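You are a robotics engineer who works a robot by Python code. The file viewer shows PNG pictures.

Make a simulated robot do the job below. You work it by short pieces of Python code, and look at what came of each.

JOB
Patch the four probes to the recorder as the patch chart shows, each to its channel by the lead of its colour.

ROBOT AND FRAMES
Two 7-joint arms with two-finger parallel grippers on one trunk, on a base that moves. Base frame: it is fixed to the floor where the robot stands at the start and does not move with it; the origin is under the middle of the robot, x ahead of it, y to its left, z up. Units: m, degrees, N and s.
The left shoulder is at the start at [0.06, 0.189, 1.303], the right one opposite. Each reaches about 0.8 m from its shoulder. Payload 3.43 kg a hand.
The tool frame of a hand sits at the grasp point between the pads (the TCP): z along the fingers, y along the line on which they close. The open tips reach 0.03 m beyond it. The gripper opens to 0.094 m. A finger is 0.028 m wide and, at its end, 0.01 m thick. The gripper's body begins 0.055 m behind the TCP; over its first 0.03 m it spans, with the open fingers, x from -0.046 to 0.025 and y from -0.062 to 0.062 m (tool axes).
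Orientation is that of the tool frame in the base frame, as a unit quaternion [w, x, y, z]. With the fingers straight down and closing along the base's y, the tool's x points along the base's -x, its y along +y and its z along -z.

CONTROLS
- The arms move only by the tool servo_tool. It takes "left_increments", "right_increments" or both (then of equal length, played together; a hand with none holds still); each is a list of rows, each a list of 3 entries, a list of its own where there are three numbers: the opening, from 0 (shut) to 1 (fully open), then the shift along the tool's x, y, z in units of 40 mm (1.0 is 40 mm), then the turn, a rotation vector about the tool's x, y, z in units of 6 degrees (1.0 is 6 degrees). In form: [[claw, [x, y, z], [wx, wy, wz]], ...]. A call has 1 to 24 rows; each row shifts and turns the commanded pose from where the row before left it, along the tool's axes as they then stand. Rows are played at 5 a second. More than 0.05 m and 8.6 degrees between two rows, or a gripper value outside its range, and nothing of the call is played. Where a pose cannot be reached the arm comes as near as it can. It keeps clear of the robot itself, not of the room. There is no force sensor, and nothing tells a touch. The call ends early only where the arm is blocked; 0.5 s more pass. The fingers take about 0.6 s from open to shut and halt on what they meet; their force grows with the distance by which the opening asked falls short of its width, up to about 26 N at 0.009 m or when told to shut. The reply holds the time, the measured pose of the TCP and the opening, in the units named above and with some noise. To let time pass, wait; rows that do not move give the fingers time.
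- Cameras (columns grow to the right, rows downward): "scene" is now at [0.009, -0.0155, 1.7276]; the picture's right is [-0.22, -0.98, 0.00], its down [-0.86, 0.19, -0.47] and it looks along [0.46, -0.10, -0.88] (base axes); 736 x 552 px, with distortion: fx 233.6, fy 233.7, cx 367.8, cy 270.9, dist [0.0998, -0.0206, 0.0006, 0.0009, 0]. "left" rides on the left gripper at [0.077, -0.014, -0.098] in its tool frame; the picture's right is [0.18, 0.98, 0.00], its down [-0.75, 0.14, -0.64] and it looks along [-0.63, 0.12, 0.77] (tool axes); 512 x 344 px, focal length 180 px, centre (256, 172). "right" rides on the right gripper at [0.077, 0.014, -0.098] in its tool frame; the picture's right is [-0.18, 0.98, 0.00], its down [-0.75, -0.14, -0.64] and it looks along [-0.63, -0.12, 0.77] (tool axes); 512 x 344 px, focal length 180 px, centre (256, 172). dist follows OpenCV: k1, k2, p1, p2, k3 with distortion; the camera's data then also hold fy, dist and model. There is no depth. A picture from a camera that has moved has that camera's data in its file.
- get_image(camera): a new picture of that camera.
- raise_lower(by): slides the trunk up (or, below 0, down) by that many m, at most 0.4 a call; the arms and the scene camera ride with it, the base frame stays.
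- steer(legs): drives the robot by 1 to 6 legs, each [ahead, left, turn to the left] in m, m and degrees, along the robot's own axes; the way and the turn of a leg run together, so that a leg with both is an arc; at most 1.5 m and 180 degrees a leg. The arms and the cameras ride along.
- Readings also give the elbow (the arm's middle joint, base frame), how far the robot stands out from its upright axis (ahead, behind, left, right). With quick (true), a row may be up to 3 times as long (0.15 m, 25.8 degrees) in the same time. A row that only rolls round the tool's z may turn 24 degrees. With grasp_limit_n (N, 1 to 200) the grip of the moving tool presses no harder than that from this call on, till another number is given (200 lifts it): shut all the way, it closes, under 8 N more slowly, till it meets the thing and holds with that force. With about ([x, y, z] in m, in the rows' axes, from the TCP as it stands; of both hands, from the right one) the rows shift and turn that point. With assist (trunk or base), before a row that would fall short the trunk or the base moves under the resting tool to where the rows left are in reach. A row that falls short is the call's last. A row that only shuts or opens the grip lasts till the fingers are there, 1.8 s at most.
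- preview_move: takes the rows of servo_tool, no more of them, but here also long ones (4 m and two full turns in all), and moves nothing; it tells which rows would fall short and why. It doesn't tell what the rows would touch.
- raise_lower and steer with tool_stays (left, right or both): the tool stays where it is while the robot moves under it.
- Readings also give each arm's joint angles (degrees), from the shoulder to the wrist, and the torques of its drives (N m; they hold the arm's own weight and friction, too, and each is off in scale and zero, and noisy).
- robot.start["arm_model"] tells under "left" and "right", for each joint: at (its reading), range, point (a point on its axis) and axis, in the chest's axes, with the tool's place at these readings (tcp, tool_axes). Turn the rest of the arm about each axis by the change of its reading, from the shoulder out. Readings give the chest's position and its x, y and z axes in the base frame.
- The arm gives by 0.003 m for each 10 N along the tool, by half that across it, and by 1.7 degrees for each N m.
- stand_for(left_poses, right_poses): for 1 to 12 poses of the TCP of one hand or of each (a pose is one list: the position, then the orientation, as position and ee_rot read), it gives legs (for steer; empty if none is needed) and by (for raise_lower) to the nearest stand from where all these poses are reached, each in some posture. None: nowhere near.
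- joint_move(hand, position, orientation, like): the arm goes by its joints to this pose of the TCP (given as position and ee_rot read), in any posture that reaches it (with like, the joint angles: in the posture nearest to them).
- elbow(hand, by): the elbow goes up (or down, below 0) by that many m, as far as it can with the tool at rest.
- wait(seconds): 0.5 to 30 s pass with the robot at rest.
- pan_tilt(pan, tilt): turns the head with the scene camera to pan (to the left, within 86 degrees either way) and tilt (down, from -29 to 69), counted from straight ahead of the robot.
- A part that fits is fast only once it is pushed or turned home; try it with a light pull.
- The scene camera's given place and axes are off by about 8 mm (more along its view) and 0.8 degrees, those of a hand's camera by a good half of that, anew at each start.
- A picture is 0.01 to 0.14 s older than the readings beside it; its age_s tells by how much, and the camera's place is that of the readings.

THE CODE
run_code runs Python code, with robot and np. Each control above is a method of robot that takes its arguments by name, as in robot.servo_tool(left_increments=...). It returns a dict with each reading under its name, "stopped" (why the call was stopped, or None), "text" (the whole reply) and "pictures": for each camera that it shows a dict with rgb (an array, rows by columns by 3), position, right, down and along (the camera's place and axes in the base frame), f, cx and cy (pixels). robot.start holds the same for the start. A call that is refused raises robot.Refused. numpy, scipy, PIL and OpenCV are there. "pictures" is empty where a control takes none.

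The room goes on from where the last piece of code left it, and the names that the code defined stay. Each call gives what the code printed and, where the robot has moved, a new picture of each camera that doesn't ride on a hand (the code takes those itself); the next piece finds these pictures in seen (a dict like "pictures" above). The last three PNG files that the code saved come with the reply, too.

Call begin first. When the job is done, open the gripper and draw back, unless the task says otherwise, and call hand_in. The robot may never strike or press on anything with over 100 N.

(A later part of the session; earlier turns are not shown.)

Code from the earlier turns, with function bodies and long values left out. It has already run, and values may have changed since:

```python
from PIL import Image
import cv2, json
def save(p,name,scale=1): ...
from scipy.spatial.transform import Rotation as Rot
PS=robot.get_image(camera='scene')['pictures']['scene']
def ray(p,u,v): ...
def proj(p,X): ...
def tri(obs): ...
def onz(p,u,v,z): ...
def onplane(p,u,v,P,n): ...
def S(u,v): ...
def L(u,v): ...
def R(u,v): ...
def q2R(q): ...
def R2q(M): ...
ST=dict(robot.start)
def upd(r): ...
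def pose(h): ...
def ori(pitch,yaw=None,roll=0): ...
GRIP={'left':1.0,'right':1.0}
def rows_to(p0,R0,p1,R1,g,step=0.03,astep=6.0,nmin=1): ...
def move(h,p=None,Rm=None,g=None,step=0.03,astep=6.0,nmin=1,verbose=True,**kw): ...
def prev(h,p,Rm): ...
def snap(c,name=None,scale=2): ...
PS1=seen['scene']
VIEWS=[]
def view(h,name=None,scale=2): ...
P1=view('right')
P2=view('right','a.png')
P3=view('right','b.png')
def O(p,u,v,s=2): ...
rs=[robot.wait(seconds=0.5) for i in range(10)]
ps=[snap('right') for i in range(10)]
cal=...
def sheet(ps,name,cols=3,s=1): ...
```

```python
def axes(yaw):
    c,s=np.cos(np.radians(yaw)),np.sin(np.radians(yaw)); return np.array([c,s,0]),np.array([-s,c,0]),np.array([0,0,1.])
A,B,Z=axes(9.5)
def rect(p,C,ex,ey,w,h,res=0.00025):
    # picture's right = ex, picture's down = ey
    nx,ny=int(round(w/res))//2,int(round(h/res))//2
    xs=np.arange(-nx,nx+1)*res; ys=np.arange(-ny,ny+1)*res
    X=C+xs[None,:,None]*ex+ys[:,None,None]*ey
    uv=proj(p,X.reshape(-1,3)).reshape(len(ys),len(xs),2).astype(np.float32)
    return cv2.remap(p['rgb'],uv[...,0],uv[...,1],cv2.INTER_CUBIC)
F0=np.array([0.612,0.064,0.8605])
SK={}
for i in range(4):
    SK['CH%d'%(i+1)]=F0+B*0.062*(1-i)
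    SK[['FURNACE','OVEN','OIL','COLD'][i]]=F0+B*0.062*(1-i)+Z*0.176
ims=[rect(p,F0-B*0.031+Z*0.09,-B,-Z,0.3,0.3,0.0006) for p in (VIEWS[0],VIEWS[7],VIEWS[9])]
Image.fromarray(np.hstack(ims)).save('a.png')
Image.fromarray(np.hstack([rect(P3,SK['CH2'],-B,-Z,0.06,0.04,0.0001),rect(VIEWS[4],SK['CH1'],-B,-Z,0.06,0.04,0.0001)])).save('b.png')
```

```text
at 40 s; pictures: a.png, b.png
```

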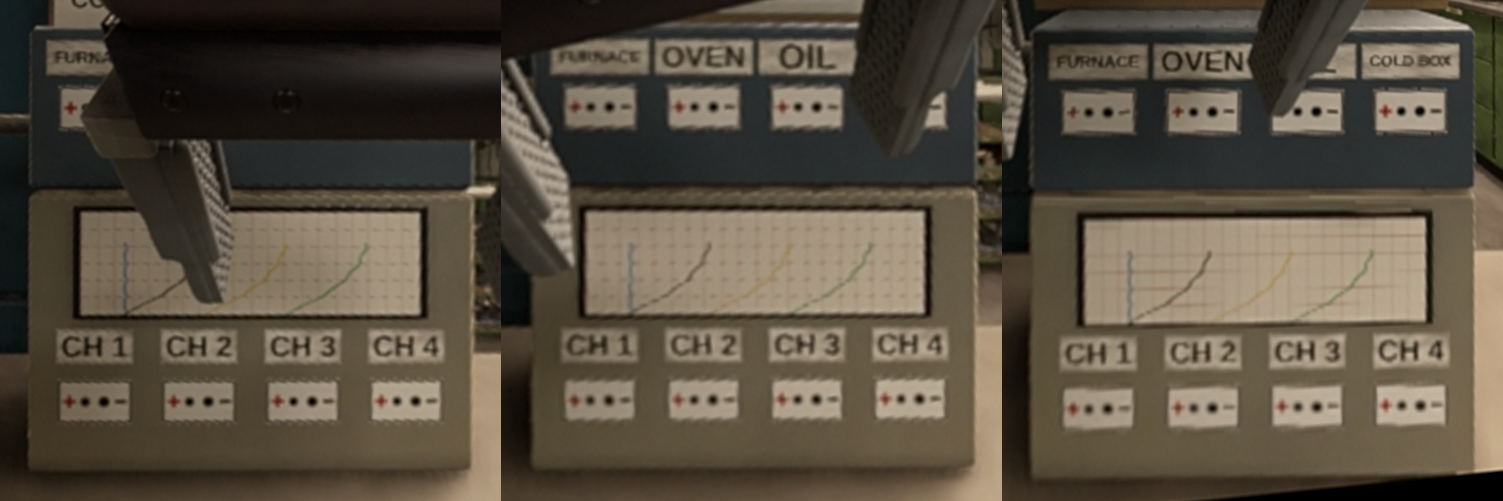

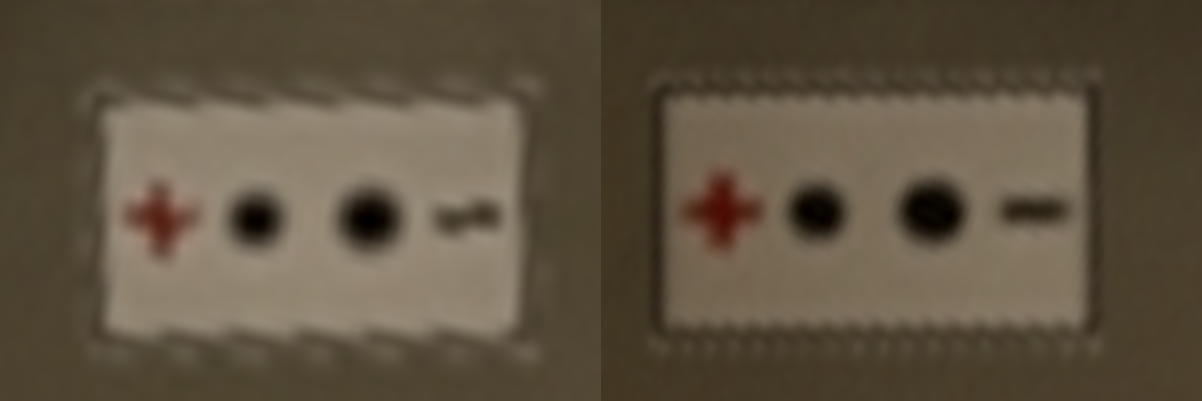

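```python
from scipy.optimize import least_squares
from scipy import ndimage as ndi
RES=0.00025
def mk_template(w=0.048,h=0.030):
    r=0.00005; nx,ny=int(round(w/RES))//2*5,int(round(h/RES))//2*5
    x,y=np.meshgrid(np.arange(-nx,nx+1)*r,np.arange(-ny,ny+1)*r)
    T=np.full(x.shape,0.4); T[(abs(x)<0.021)&(abs(y)<0.012)]=1
    T[np.hypot(x+0.00556,y)<0.0027]=0; T[np.hypot(x-0.00556,y)<0.0032]=0
    T[(abs(x-0.0155)<0.0033)&(abs(y)<0.0007)]=0.1
    T[((abs(x+0.0153)<0.0036)&(abs(y)<0.0008))|((abs(x+0.0153)<0.0008)&(abs(y)<0.0036))]=0.15
    return ndi.gaussian_filter(T,14)[::5,::5].astype(np.float32)
TM=mk_template()
def subpk(M):
    j,i=np.unravel_index(M.argmax(),M.shape)
    if not(0<i<M.shape[1]-1 and 0<j<M.shape[0]-1): return i,j,-1
    dx=(M[j,i-1]-M[j,i+1])/(2*(M[j,i-1]-2*M[j,i]+M[j,i+1])); dy=(M[j-1,i]-M[j+1,i])/(2*(M[j-1,i]-2*M[j,i]+M[j+1,i]))
    return i+dx,j+dy,M[j,i]
def find_socket(p,C,m=0.008):
    uv=proj(p,C)
    if not(8<uv[0]<504 and 6<uv[1]<338): return None,-1
    I=rect(p,C,-B,-Z,0.048+2*m,0.030+2*m,RES)[...,1].astype(np.float32)
    M=cv2.matchTemplate(I,TM,cv2.TM_CCOEFF_NORMED); i,j,s=subpk(M)
    X=C-B*(i-(M.shape[1]-1)/2)*RES-Z*(j-(M.shape[0]-1)/2)*RES
    return proj(p,X),s
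OBS=[]
for k,p in enumerate(VIEWS):
    line=''
    for n,C in SK.items():
        uv,s=find_socket(p,C); line+=' %s:%.2f'%(n,s)
        if s>0.86: OBS.append((k,n,uv))
    print(k,line)
print(len(OBS))
def camR(p): return np.stack([p['right'],p['down'],p['along']],1)
def corr(p,c):
    q=dict(p); M=camR(p); q['position']=p['position']+M@c[:3]; M=M@Rot.from_rotvec(c[3:6]).as_matrix()
    q['right'],q['down'],q['along']=M.T
    if len(c)>6: q['f']=p['f']*(1+c[6]); q['cx']=p['cx']+c[7]; q['cy']=p['cy']+c[8]
    return q
CT0=np.array([0.077,0.014,-0.098]); CR0=np.mean([p['R'].T@camR(p) for p in VIEWS],0); CR0=Rot.from_matrix(CR0).as_matrix()
print('mean cam in tool',np.mean([p['R'].T@(p['position']-p['tcp']) for p in VIEWS],0),np.std([p['R'].T@(p['position']-p['tcp']) for p in VIEWS],0))
def fromtcp(p):
    q=dict(p); q['position']=p['tcp']+p['R']@CT0; q['right'],q['down'],q['along']=(p['R']@CR0).T; return q
names=list(SK)
def fit(mode,intr=False):
    V=[fromtcp(p) if mode else p for p in VIEWS]
    n=9 if intr else 6
    def f(x):
        c=x[:n]; X=x[n:].reshape(-1,3); Vc=[corr(p,c) for p in V]
        return np.concatenate([proj(Vc[k],X[names.index(nm)])-uv for k,nm,uv in OBS])
    s=least_squares(f,np.r_[np.zeros(n),np.concatenate([SK[n] for n in names])],x_scale='jac',loss='soft_l1',f_scale=0.5)
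    print(mode,'rms',np.sqrt(np.mean(s.fun**2)),s.x[:3]*1000,np.degrees(s.x[3:6]),s.x[6:n]); print(s.x[n:].reshape(-1,3)); return s
s0=fit(0); s1=fit(1); s2=fit(0,True)
```

```text
0  CH1:0.94 FURNACE:-1.00 CH2:0.95 OVEN:-1.00 CH3:0.95 OIL:-1.00 CH4:0.95 COLD:-1.00
1  CH1:-1.00 FURNACE:0.86 CH2:-1.00 OVEN:0.96 CH3:-1.00 OIL:0.95 CH4:0.90 COLD:0.68
2  CH1:0.35 FURNACE:-1.00 CH2:0.97 OVEN:-0.01 CH3:0.96 OIL:-1.00 CH4:0.07 COLD:0.08
3  CH1:0.96 FURNACE:-1.00 CH2:0.92 OVEN:0.05 CH3:0.69 OIL:-1.00 CH4:0.94 COLD:-1.00
4  CH1:0.94 FURNACE:-1.00 CH2:0.93 OVEN:0.30 CH3:0.78 OIL:-1.00 CH4:0.97 COLD:-1.00
5  CH1:-1.00 FURNACE:-1.00 CH2:0.77 OVEN:-1.00 CH3:0.95 OIL:-1.00 CH4:0.94 COLD:-1.00
6  CH1:0.96 FURNACE:0.42 CH2:0.95 OVEN:-1.00 CH3:0.96 OIL:-1.00 CH4:0.96 COLD:-1.00
7  CH1:0.95 FURNACE:0.95 CH2:0.96 OVEN:0.95 CH3:0.96 OIL:0.96 CH4:0.96 COLD:0.29
8  CH1:0.96 FURNACE:0.96 CH2:0.96 OVEN:0.27 CH3:0.96 OIL:0.96 CH4:0.96 COLD:0.95
9  CH1:0.96 FURNACE:0.96 CH2:0.96 OVEN:0.93 CH3:0.96 OIL:0.77 CH4:0.96 COLD:0.97
10  CH1:-1.00 FURNACE:0.97 CH2:0.92 OVEN:0.93 CH3:0.91 OIL:0.96 CH4:0.90 COLD:0.94
11  CH1:0.92 FURNACE:0.64 CH2:0.95 OVEN:0.25 CH3:0.95 OIL:0.95 CH4:0.95 COLD:0.94
12  CH1:0.94 FURNACE:-1.00 CH2:0.94 OVEN:0.87 CH3:0.94 OIL:0.95 CH4:0.93 COLD:0.94
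63
mean cam in tool [ 0.0769  0.0143 -0.0985] [0.0006 0.0008 0.0007]
0 rms 0.3883913866972167 [ 2.3552  5.2489 -0.2145] [ 0.0124  0.4474 -0.084 ] []
[[ 0.5969  0.1258  0.8684]
 [ 0.5988  0.1265  1.0414]
 [ 0.6089  0.0657  0.8674]
 [ 0.6109  0.0656  1.0409]
 [ 0.6207  0.0052  0.8665]
 [ 0.6209  0.0049  1.0415]
 [ 0.6316 -0.0555  0.8672]
 [ 0.6326 -0.0558  1.0408]]
1 rms 0.4600122795415172 [ 2.9062  5.7719 -3.1076] [-0.4917  0.5215  0.03  ] []
[[ 0.5992  0.1286  0.8687]
 [ 0.6001  0.1282  1.043 ]
 [ 0.6108  0.0671  0.8683]
 [ 0.6115  0.0666  1.0425]
 [ 0.6221  0.0057  0.8682]
 [ 0.6218  0.0049  1.0429]
 [ 0.6333 -0.0554  0.868 ]
 [ 0.6346 -0.0561  1.0419]]
0 rms 0.3726170946947999 [1.3645 4.5199 0.6474] [ 0.1203  0.244  -0.1391] [-0.0031 -1.0326 -0.8715]
[[ 0.5973  0.1253  0.8679]
 [ 0.599   0.1259  1.0412]
 [ 0.6089  0.0651  0.8672]
 [ 0.6106  0.065   1.041 ]
 [ 0.6204  0.0046  0.8666]
 [ 0.6208  0.0043  1.0415]
 [ 0.6311 -0.0561  0.8674]
 [ 0.6323 -0.0563  1.0409]]
at 40 s; pictures: none, as the robot has not moved
```

```python
CC=s0.x[:6].copy()
for i,n in enumerate(names): SK[n]=s0.x[6:].reshape(-1,3)[i]
def crop(p,X,name=None,r=40,s=8):
    u,v=proj(p,X) if len(X)==3 else X
    u0,v0=int(round(u))-r,int(round(v))-r
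    im=Image.fromarray(p['rgb']).crop((u0,v0,u0+2*r,v0+2*r)).resize((2*r*s,2*r*s),Image.BICUBIC)
    if name: im.save(name)
    return np.array(im),(u0,v0)
T=[([0.50,-0.2,1.02],ori(15,-30)),([0.51,-0.28,0.93],ori(15,-80.5)),([0.57,-0.27,0.90],ori(25,-80.5))]
for p,Rm in T:
    t=prev('right',p,Rm)
    if 'every row' not in t: print('skip',p,t); continue
    move('right',p,Rm); view('right')
save(VIEWS[-2],'a.png',2); save(VIEWS[-1],'b.png',2)
```

```text
right at [ 0.5044 -0.1995  1.0207] err mm [4.4 0.5 0.7] deg [ 0.1  -0.38  0.08] open 0.0938 q [-2.2, 26.9, 15.4, 100.5, -18.6, 25.2, 48.1]
right at [ 0.5072 -0.2798  0.9292] err mm [-2.8  0.2 -0.8] deg [-0.04  0.43  0.02] open 0.0938 q [5.0, 42.3, 20.8, 83.7, -27.8, 32.8, 98.9]
right at [ 0.5688 -0.2711  0.9004] err mm [-1.2 -1.1  0.4] deg [ 0.26  0.03 -0.45] open 0.0938 q [-0.2, 56.7, 17.6, 66.4, -38.3, 42.0, 110.6]
at 48 s; pictures: scene, a.png, b.png
```

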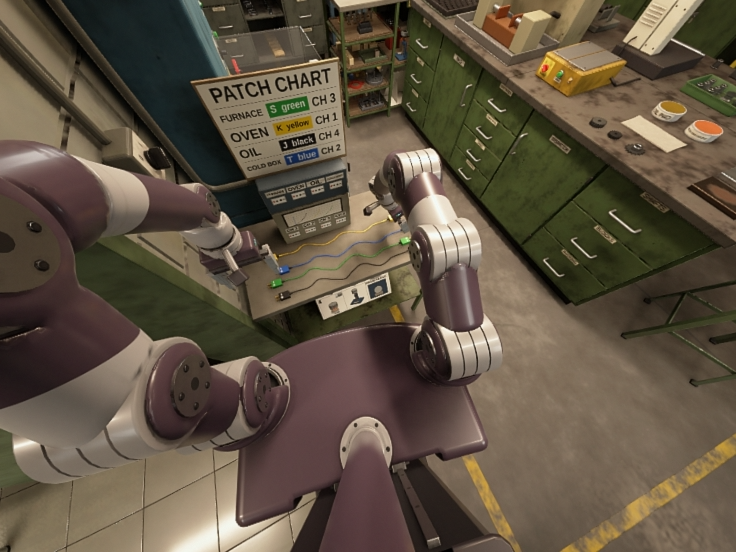

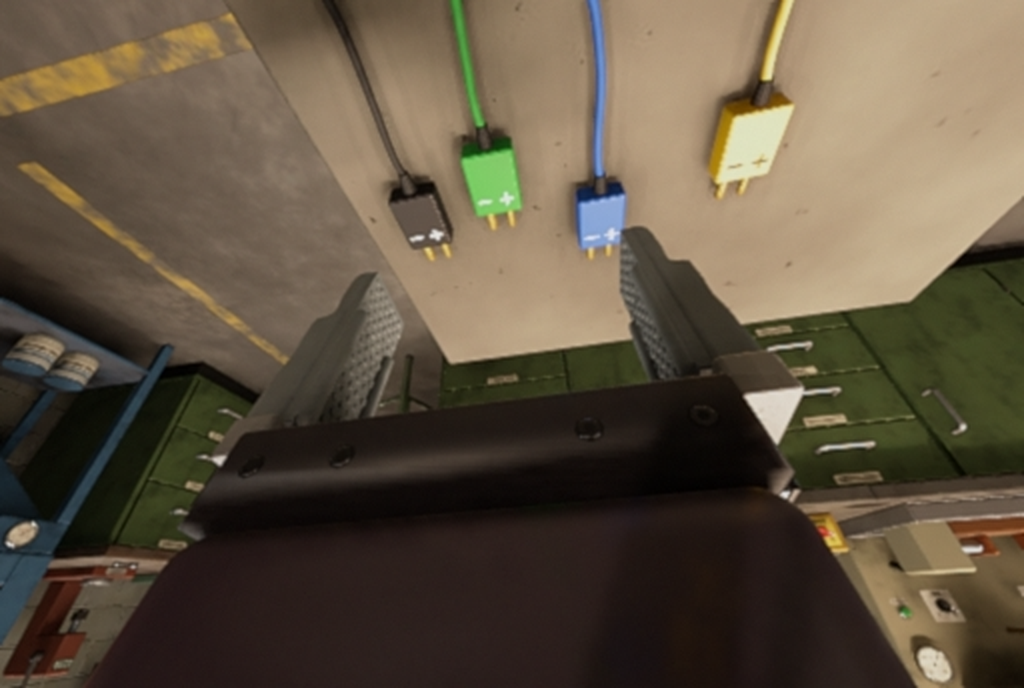

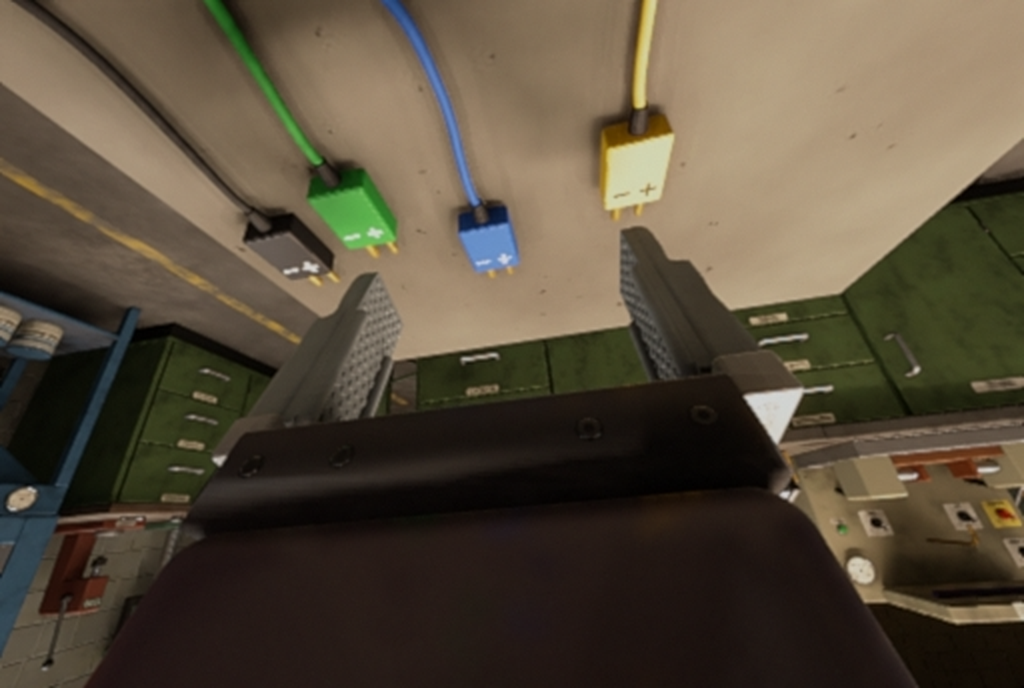

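```python
CMD={h:pose(h) for h in('left','right')}
def move(h,p=None,Rm=None,g=None,step=0.03,astep=6.0,nmin=1,verbose=True,**kw):
    p0,R0=CMD[h]
    p1=p0 if p is None else np.array(p,float); R1=R0 if Rm is None else Rm
    if g is not None: GRIP[h]=g
    rows=rows_to(p0,R0,p1,R1,GRIP[h],step,astep,nmin)
    CMD[h]=(p1.copy(),R1.copy())
    for i in range(0,len(rows),24):
        r=upd(robot.servo_tool(**{h+'_increments':rows[i:i+24]},**kw))
        if r['stopped']: print('STOPPED',r['stopped']); CMD[h]=pose(h); break
    pm,Rmm=pose(h)
    if verbose: print(h,'at',pm,'err mm',np.round((pm-p1)*1000,1),'deg',np.round(np.degrees(Rot.from_matrix(Rmm@R1.T).as_rotvec()),2),'open',ST[h+'_opening'],'q',ST[h+'_joint angles'])
    return r
def go(h,p,Rm,**kw):
    t=prev(h,p,Rm)
    if 'every row' not in t: print('NOT MOVED',p,t); return False
    move(h,p,Rm,**kw); return True
n0=len(VIEWS)
T=[([0.53,-0.31,0.89],ori(10,-80.5)),([0.52,-0.29,0.89],ori(20,-35)),([0.51,-0.30,0.885],ori(25,9.5)),([0.52,-0.28,0.89],ori(15,55)),([0.52,-0.29,0.89],ori(15,99.5))]
for p,Rm in T:
    if go('right',p,Rm): view('right')
sheet(VIEWS[n0-1:],'a.png')
```

```text
right at [ 0.5306 -0.3115  0.8922] err mm [ 0.6 -1.5  2.2] deg [-0.43  0.01  0.35] open 0.0938 q [10.4, 52.1, 17.9, 75.1, -18.4, 32.5, 85.2]
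right at [ 0.5213 -0.2895  0.8919] err mm [1.3 0.5 1.9] deg [0.06 0.19 0.14] open 0.0938 q [8.6, 39.0, 33.3, 82.9, -52.2, 11.0, 76.6]
right at [ 0.5101 -0.3003  0.8868] err mm [ 0.1 -0.3  1.8] deg [-0.3   0.05  0.31] open 0.0938 q [19.0, 34.9, 39.8, 83.8, -86.3, -11.4, 59.7]
right at [ 0.5222 -0.2804  0.8911] err mm [ 2.2 -0.4  1.1] deg [-0.18  0.02 -0.02] open 0.0938 q [17.3, 56.0, 5.0, 89.8, -148.7, -28.0, 80.1]
right at [ 0.521  -0.2893  0.8914] err mm [1.  0.7 1.4] deg [-0.08  0.08  0.41] open 0.0938 q [18.1, 62.7, 2.0, 77.7, -161.6, -46.3, 48.2]
at 60 s; pictures: scene, a.png
```

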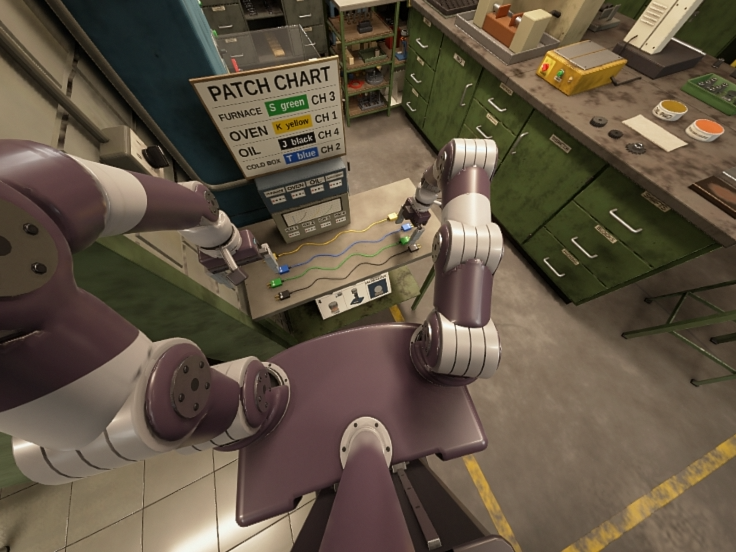

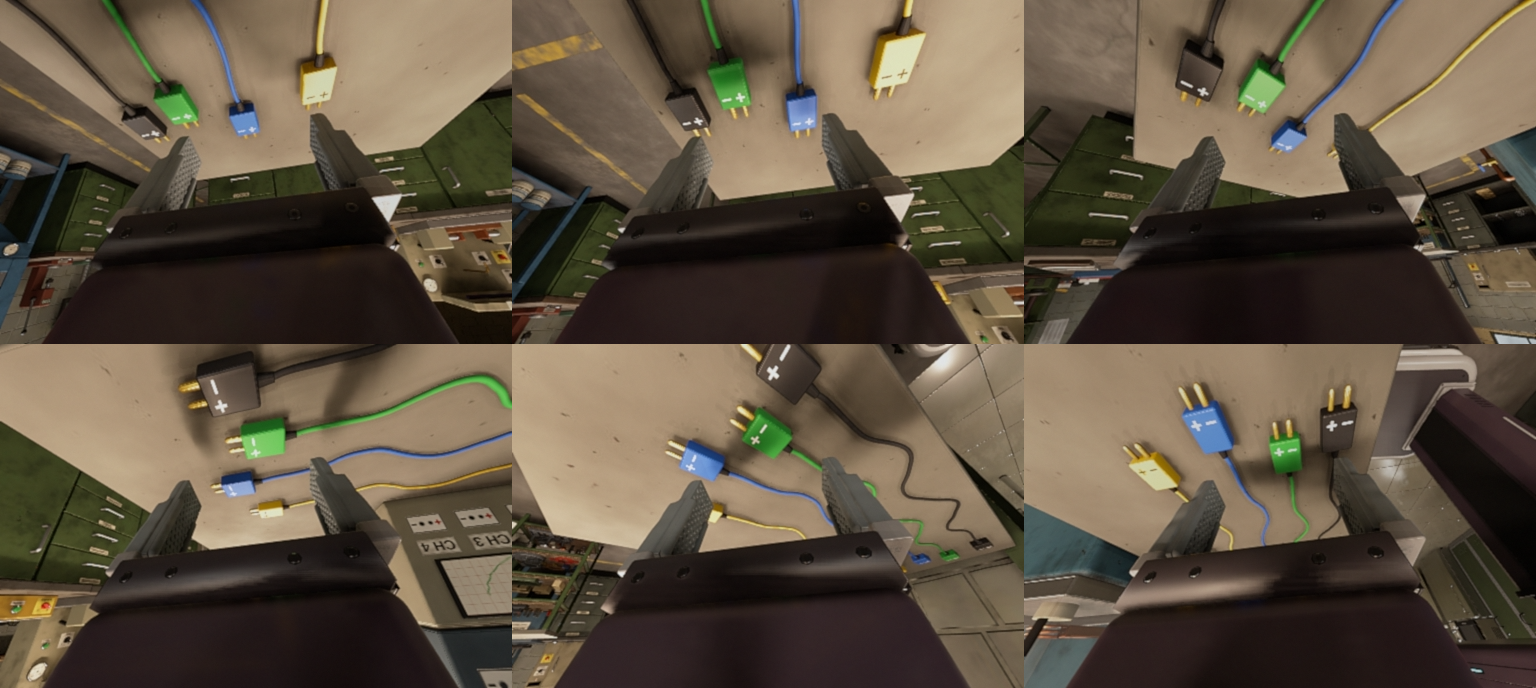

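```python
cs=[(178,105),(217,85),(239,88),(258,94),(250,88),(262,104)]
ims=[]
for p,c in zip(VIEWS[n0-1:],cs):
    im,o=crop(p,c,r=42,s=6); ims.append(im); print(o)
Image.fromarray(np.vstack([np.hstack(ims[:3]),np.hstack(ims[3:])])).save('a.png')
crop(VIEWS[n0+2],(222,45),'b.png',r=55,s=8);
```

```text
(136, 63)
(175, 43)
(197, 46)
(216, 52)
(208, 46)
(220, 62)
at 60 s; pictures: a.png, b.png
```

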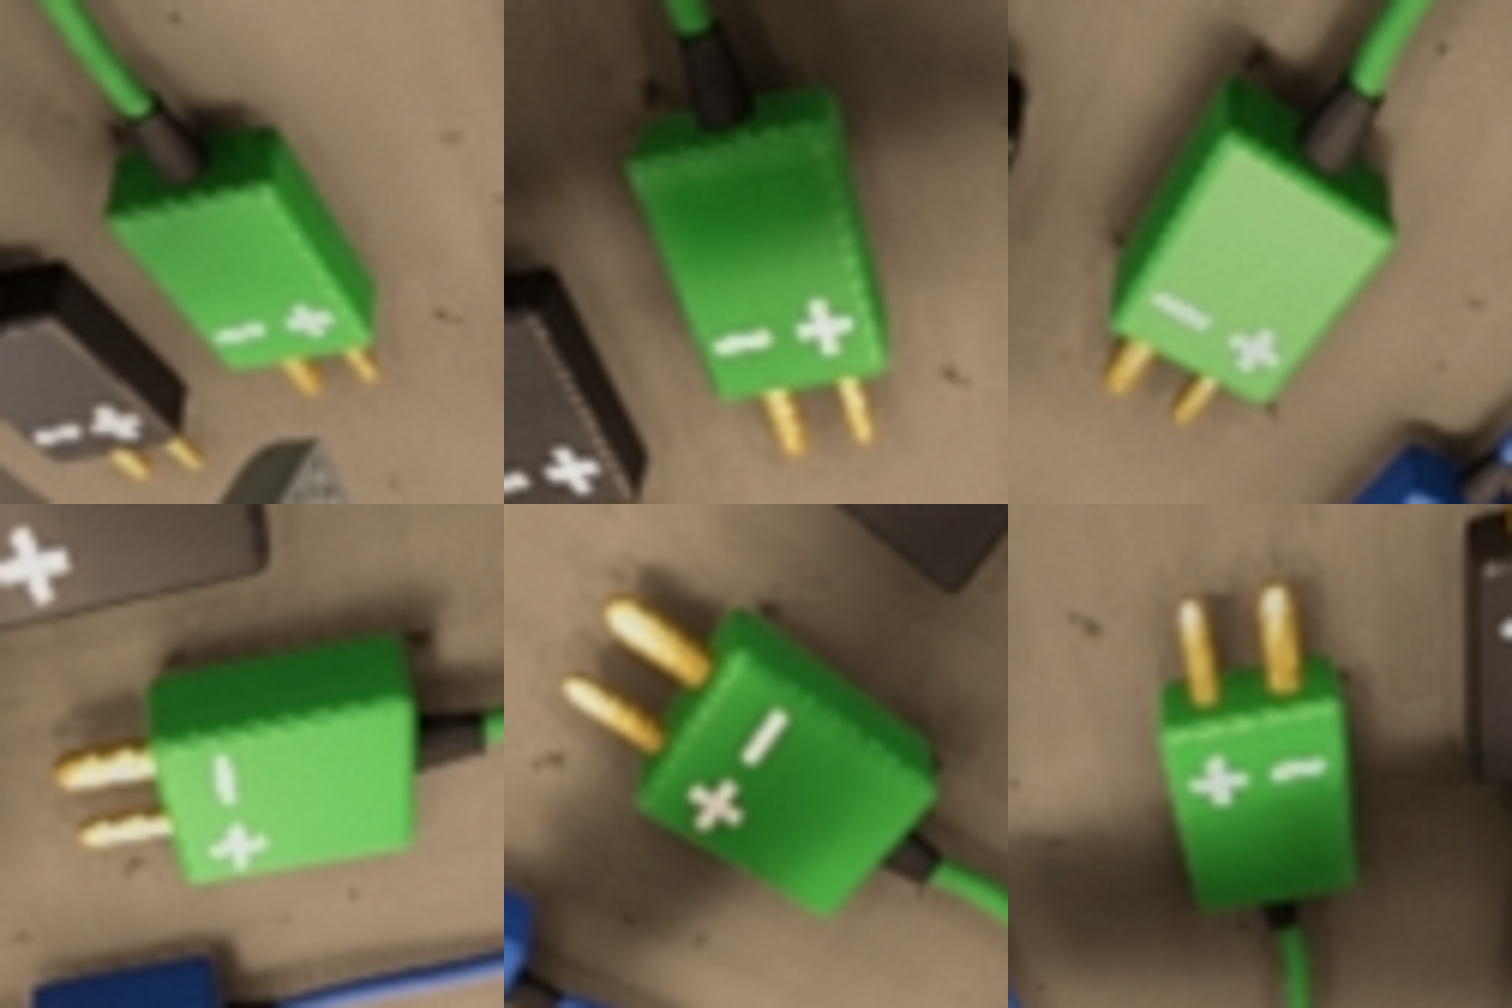

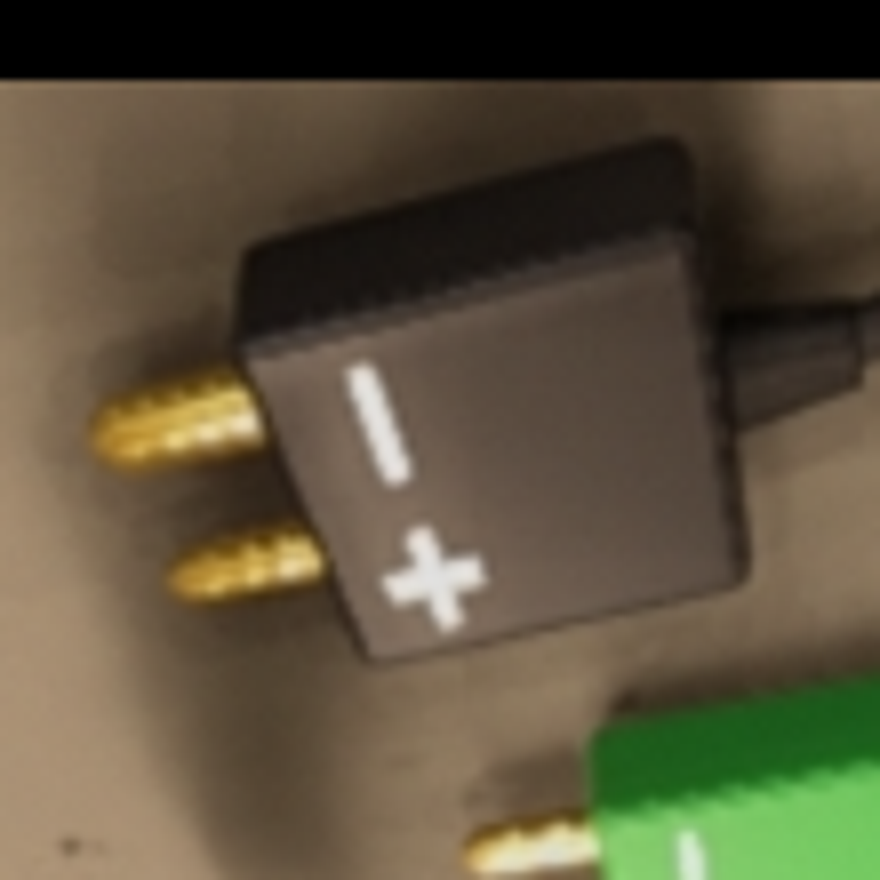

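```python
MK=[dict(plus=(310,321),minus=(240,333),tp=(377,383),tm=(317,394),tFL=(371,346),tFR=(230,371),tRR=(106,212),tRL=(268,180),bRL=(273,127),bRR=(120,153),bFL=(377,290)),
dict(plus=(825,327),minus=(744,343),tp=(866,444),tm=(797,459),tFL=(884,373),tFR=(721,402),tRR=(625,164),tRL=(824,128),bRL=(833,88),bRR=(646,120)),
dict(plus=(1254,351),minus=(1182,312),tp=(1177,423),tm=(1110,392),tFL=(1268,404),tFR=(1110,324),tRR=(1228,140),tRL=(1397,238),bRR=(1232,74),bRL=(1386,176)),
dict(plus=(238,846),minus=(225,780),tp=(79,836),tm=(55,775),tFL=(190,884),tFR=(152,745),tRR=(415,697),tRL=(411,845),bFR=(149,680),bRR=(405,632)),
dict(plus=(715,805),minus=(765,736),tp=(564,681),tm=(607,603),tFL=(637,799),tFR=(745,645),tRR=(938,792),tRL=(826,917),bFR=(739,606),bRR=(931,752)),
dict(plus=(1218,781),minus=(1298,771),tp=(1189,598),tm=(1275,583),tFL=(1163,740),tFR=(1344,715),tRL=(1200,911),tRR=(1357,888),bFL=(1162,682),bFR=(1335,657))]
ORG=[(136,63),(175,43),(197,46),(216,52),(208,46),(220,62)]
POBS=[]
for i,m in enumerate(MK):
    for k,(u,v) in m.items():
        POBS.append((n0-1+i,k,np.array([ORG[i][0]+(u-504*(i%3)+.5)/6-.5,ORG[i][1]+(v-504*(i//3)+.5)/6-.5])))
# plug frame: origin at centre of front face, x along the pins, y to its left (+ side), z up
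def plugpts(d):
    Lb,W,H,Lp,s,mx,my=d
    P=dict(plus=(-mx,my,H/2),minus=(-mx,-my,H/2),tp=(Lp,s/2,0),tm=(Lp,-s/2,0))
    for a,z in(('t',H/2),('b',-H/2)):
        for b,x in(('F',0),('R',-Lb)):
            for c,y in(('L',W/2),('R',-W/2)): P[a+b+c]=(x,y,z)
    return {k:np.array(v) for k,v in P.items()}
def sockets(s):
    a,b,z=axes(s[3]); D={}
    for i in range(4):
        D['CH%d'%(i+1)]=s[:3]+b*s[4]*(1-i)
        D[['FURNACE','OVEN','OIL','COLD'][i]]=s[:3]+b*s[4]*(1-i)+z*s[5]+a*s[6]
    return D
def mkcam(p,pos,M):
    q=dict(p); q['position']=pos; q['right'],q['down'],q['along']=M.T; return q
used=sorted(set([o[0] for o in OBS]+[o[0] for o in POBS]))
def unpack(x): return x[:6],x[6:12],x[12:19],x[19:26],x[26:30],x[30:].reshape(-1,6)
def fBA(x,det=False):
    c,c2,s,d,pp,dv=unpack(x); out=[];V={};e1=[];e2=[]
    for j,k in enumerate(used):
        p=VIEWS[k]; q=corr(p,c); M=camR(q)@Rot.from_rotvec(dv[j,3:]).as_matrix(); pos=q['position']+dv[j,:3]
        V[k]=mkcam(p,pos,M)
        t=corr(fromtcp(p),c2)
        e1.append(dv[j]); e2.append(np.r_[pos-t['position'],Rot.from_matrix(camR(t).T@M).as_rotvec()])
    w=np.r_[[1/0.0005]*3,[1/0.002]*3]
    D=sockets(s); P=plugpts(d); Rp=Rot.from_euler('z',pp[3],degrees=True).as_matrix()
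    r1=np.concatenate([proj(V[k],D[n])-uv for k,n,uv in OBS]); r2=np.concatenate([proj(V[k],pp[:3]+Rp@P[n])-uv for k,n,uv in POBS])
    if det: return np.array(e1),np.array(e2),r1,r2,V
    return np.concatenate([r1/0.12,r2/0.45,(np.array(e1)*w).ravel(),(np.array(e2)*w).ravel()])
x0=np.r_[CC,CC,SK['CH2'],10,0.062,0.175,0,0.036,0.026,0.013,0.015,0.011,0.008,0.0055,0.505,-0.31,0.825,-80,np.zeros(6*len(used))]
sb=least_squares(fBA,x0,x_scale='jac',loss='soft_l1',f_scale=2)
c,c2,s,d,pp,dv=unpack(sb.x); e1,e2,r1,r2,VB=fBA(sb.x,True)
cov=np.linalg.inv(sb.jac.T@sb.jac); sd=np.sqrt(np.diag(cov))
print('c',c[:3]*1e3,np.degrees(c[3:]),'sd',sd[:3]*1e3,np.degrees(sd[3:6]));print('c2',c2[:3]*1e3,np.degrees(c2[3:]));print('sock',s,sd[12:19]);print('dims',d*1e3,sd[19:26]*1e3);print('plug',pp,sd[26:30])
print('cam noise',e1.std(0)*1e3,'tcp noise',e2.std(0)*1e3,r1.std(),r2.std())
```

```text
c [ 4.3624  4.3138 -0.2195] [-0.1849  0.1829 -0.085 ] sd [0.3982 0.9643 0.7307] [0.09   0.1232 0.0497]
c2 [ 4.6024  4.7933 -0.7169] [-0.1746  0.1574 -0.0725]
sock [ 0.6106  0.0667  0.8665 10.1245  0.0619  0.1746 -0.0001] [0.0006 0.0004 0.001  0.1318 0.0001 0.0003 0.0003]
dims [32.4394 24.638  12.4247 14.9377 11.2758  8.0405  5.7789] [0.2394 0.201  0.2526 0.1871 0.2519 0.175  0.1274]
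plug [  0.5092  -0.3021   0.8297 -81.4306] [0.0003 0.0003 0.0013 0.2019]
cam noise [0.5541 0.3806 0.4584 1.0865 0.9189 0.8901] tcp noise [0.467  0.5692 0.4507 1.2655 1.5068 0.7844] 0.03767364618258628 0.4940727962765901
at 60 s; pictures: none, as the robot has not moved
```

```python
CC=c.copy(); CC2=c2.copy(); SP=s.copy(); SK=sockets(SP); DIM=d.copy(); YAW=SP[3]; A,B,Z=axes(YAW)
go('right',[0.50,-0.2,0.97],ori(25,YAW))
go('right',[0.47,-0.03,0.98],ori(25,YAW))
FV=[]
for g in (1,0.65,0.3,0.0):
    move('right',g=g,nmin=3); p=view('right'); p['open']=ST['right_opening']; FV.append(p)
ims=[np.array(Image.fromarray(p['rgb'][100:210,150:370]).resize((770,385),Image.BICUBIC)) for p in FV]
Image.fromarray(np.vstack([np.hstack(ims[:2]),np.hstack(ims[2:])])).save('a.png')
move('right',g=0.3,nmin=3)
print(prev('left',[0.44,0.10,1.0],ori(45,-80)))
```

```text
right at [ 0.4996 -0.1999  0.9725] err mm [-0.4  0.1  2.5] deg [-0.15  0.07  0.06] open 0.0938 q [3.9, 24.6, 28.8, 103.0, -82.4, -5.7, 69.5]
right at [ 0.4685 -0.0315  0.9828] err mm [-1.5 -1.5  2.8] deg [-0.38  0.16  0.02] open 0.0938 q [-23.8, 17.3, 38.6, 97.0, -64.2, 6.5, 76.3]
right at [ 0.4685 -0.0316  0.9826] err mm [-1.5 -1.6  2.6] deg [-0.38  0.16  0.02] open 0.0938 q [-23.8, 17.3, 38.6, 97.0, -64.2, 6.5, 76.3]
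right at [ 0.4687 -0.031   0.9827] err mm [-1.3 -1.   2.7] deg [-0.38  0.16  0.02] open 0.0611 q [-23.9, 17.7, 38.0, 97.3, -64.0, 6.5, 76.1]
right at [ 0.4683 -0.0312  0.9827] err mm [-1.7 -1.2  2.7] deg [-0.38 -0.2   0.13] open 0.0279 q [-24.0, 16.2, 40.5, 95.9, -65.0, 6.8, 77.2]
right at [ 0.4687 -0.0319  0.9796] err mm [-1.3 -1.9 -0.4] deg [-0.38 -0.2   0.13] open 0.0 q [-24.0, 16.3, 40.7, 95.8, -65.1, 6.8, 77.2]
right at [ 0.4697 -0.0314  0.9824] err mm [-0.3 -1.4  2.4] deg [-0.25 -0.08  0.05] open 0.0281 q [-23.8, 16.7, 39.7, 96.3, -64.7, 6.5, 76.7]
every row is in reach
at 73 s; pictures: scene, a.png
```

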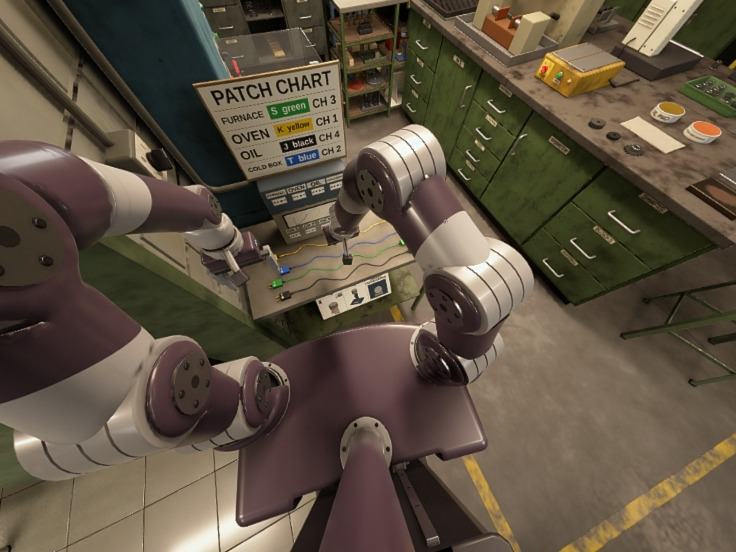

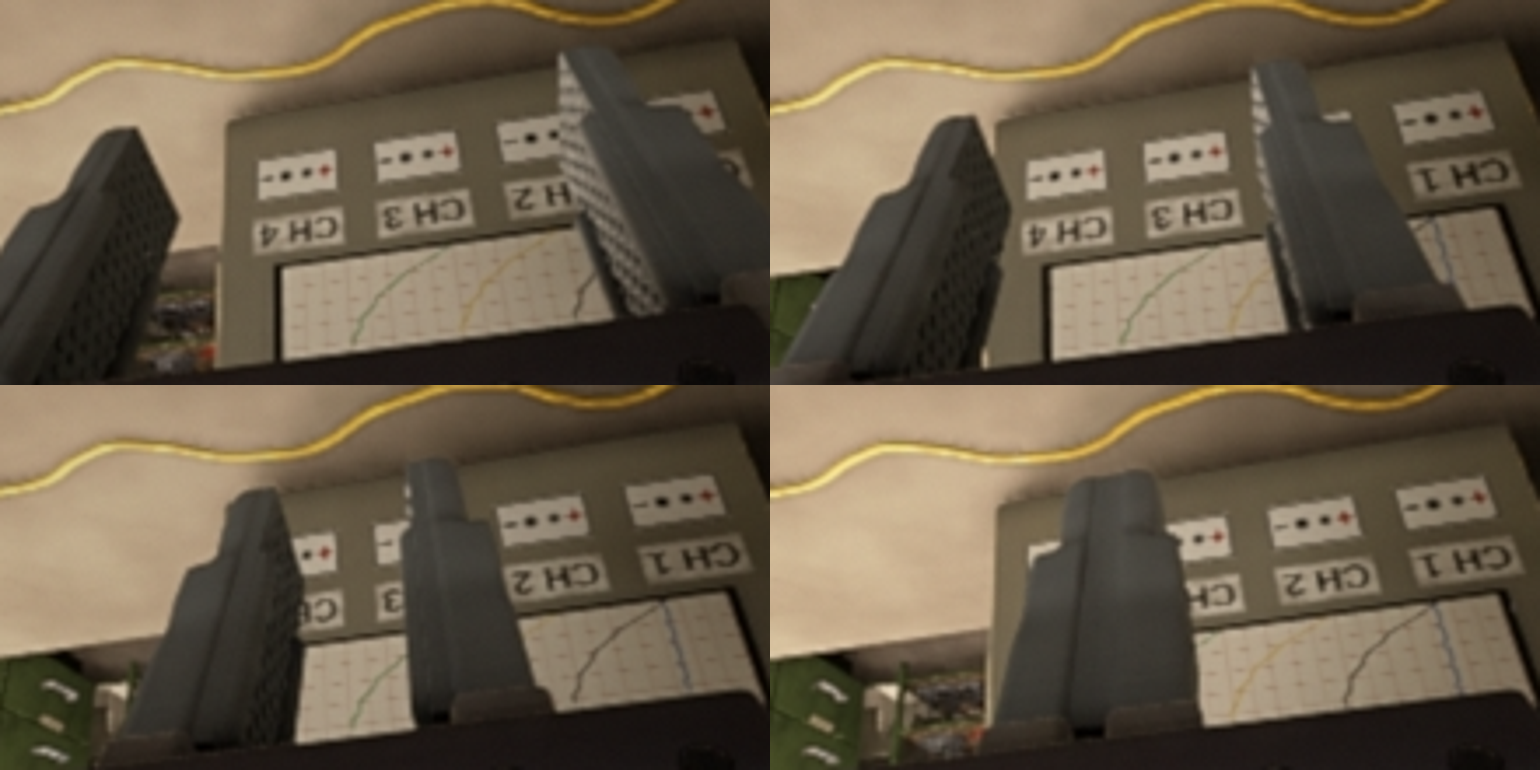

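```python
def toolcam(p=None):
    q=dict(p if p is not None else VIEWS[-1]); q['tcp']=np.zeros(3); q['R']=np.eye(3); return corr(fromtcp(q),CC2)
TC=toolcam(); print(TC['position'])
def px(u,v): return 150+(u+.5)/3.5-.5,100+(v+.5)/3.5-.5
for nm,sg,pts in(('-y rear',-1,[(137,127),(207,116),(277,104)]),('+y rear',1,[(558,54),(481,64),(405,77)]),('-y front',-1,[(180,216),(242,207),(304,197)])):
    obs=[]
    for p,uv in zip(FV,pts):
        q=dict(TC); q['position']=TC['position']-np.array([0,sg*p['open']/2,0]); obs.append((q,*px(*uv)))
    print(nm,tri(obs))
go('left',[0.40,0.16,1.06],ori(20,-40))
go('left',[0.44,0.11,1.0],ori(45,-80))
p=snap('left','a.png',2)
```

```text
[ 0.073   0.0179 -0.1016]
-y rear (array([ 0.0129, -0.0003,  0.0268]), [array([0.2, 0.2]), array([-0.3, -0. ]), array([ 0.1, -0.1])])
+y rear (array([0.0127, 0.0005, 0.029 ]), [array([-0. , -0.6]), array([0. , 0.3]), array([0. , 0.3])])
-y front (array([-0.0142, -0.0013,  0.0291]), [array([0.1, 0. ]), array([-0.2, -0.1]), array([0.1, 0. ])])
left at [0.4    0.1592 1.0594] err mm [ 0.  -0.8 -0.6] deg [ 0.2  -0.3  -0.08] open 0.0939 q [2.8, 3.1, 24.4, 120.8, 39.6, 21.0, -78.9]
left at [0.4389 0.1082 0.9982] err mm [-1.1 -1.8 -1.8] deg [-0.22 -0.5  -0.14] open 0.0939 q [10.2, 16.6, 48.4, 88.1, 65.9, 51.2, -145.1]
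at 78 s; pictures: scene, a.png
```

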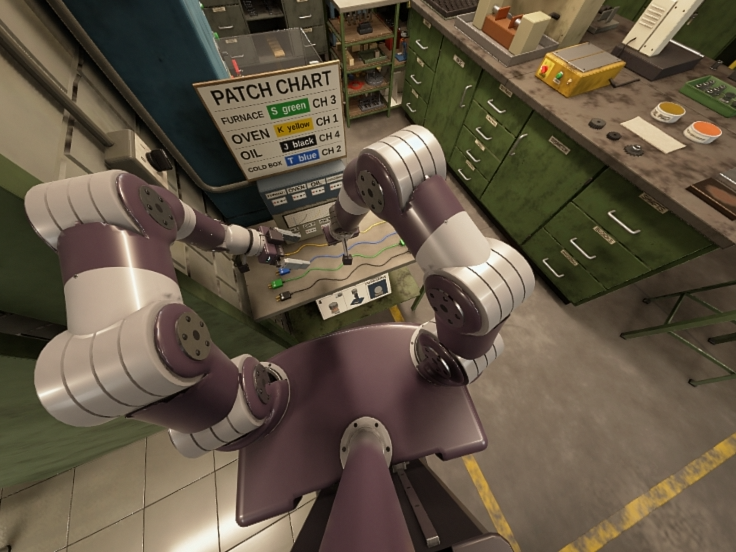

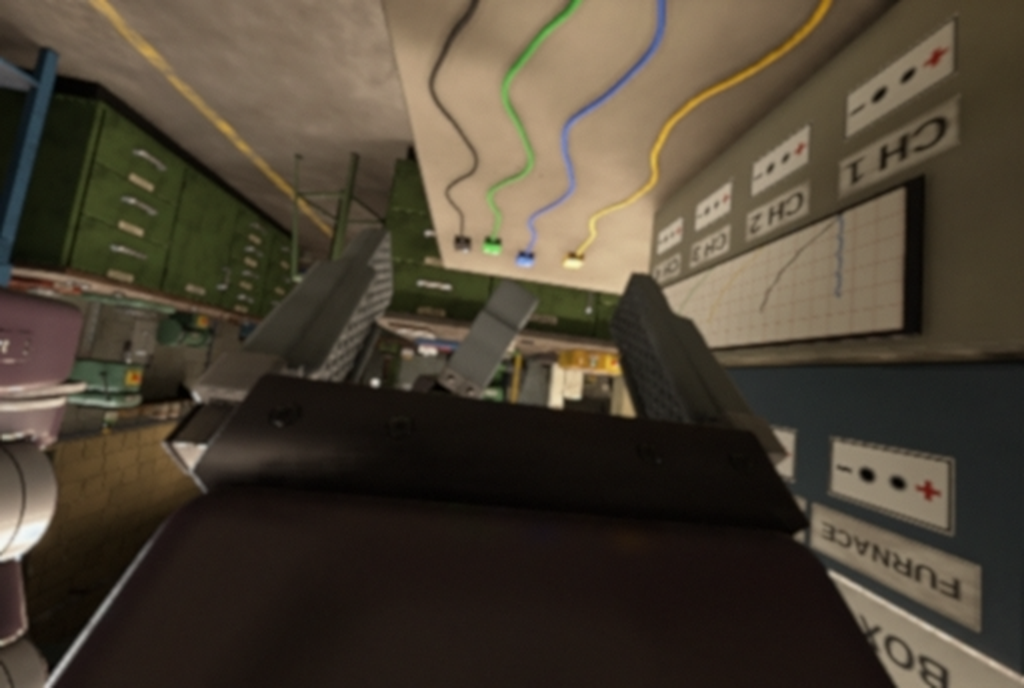

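```python
print(ST['left_elbow'],ST['stands out'])
go('left',[0.40,0.16,1.06],ori(20,-40))
go('left',[0.33,0.16,1.10],ori(0,0))
print('wall base',onz(PS,107,452,0),onz(PS,0,480,0), onz(*L(672,72),0),onz(*L(1020,64),0))
print('box',tri([(PS1,158,158),(PS,186,243)]))
p=snap('left','a.png',2)
```

```text
[0.2596, 0.2247, 1.3688] [0.502, 0.23, 0.311, 0.275]
left at [0.4016 0.159  1.0591] err mm [ 1.6 -1.  -0.9] deg [-0.18 -0.42 -0.27] open 0.0939 q [3.1, 1.8, 26.8, 119.4, 40.7, 21.4, -80.2]
left at [0.3292 0.1582 1.0985] err mm [-0.8 -1.8 -1.5] deg [ 0.11 -0.34  0.23] open 0.0939 q [-6.6, 1.3, 9.7, 128.8, -0.3, 39.8, 7.1]
wall base [0.12   1.4396 0.    ] [0.1214 1.9438 0.    ] [0.2445 0.526  0.    ] [0.0488 1.4759 0.    ]
box (array([0.2354, 0.1467, 1.4656]), [array([-38.1,  -2.3]), array([23.2, -2.6])])
at 82 s; pictures: scene, a.png
```

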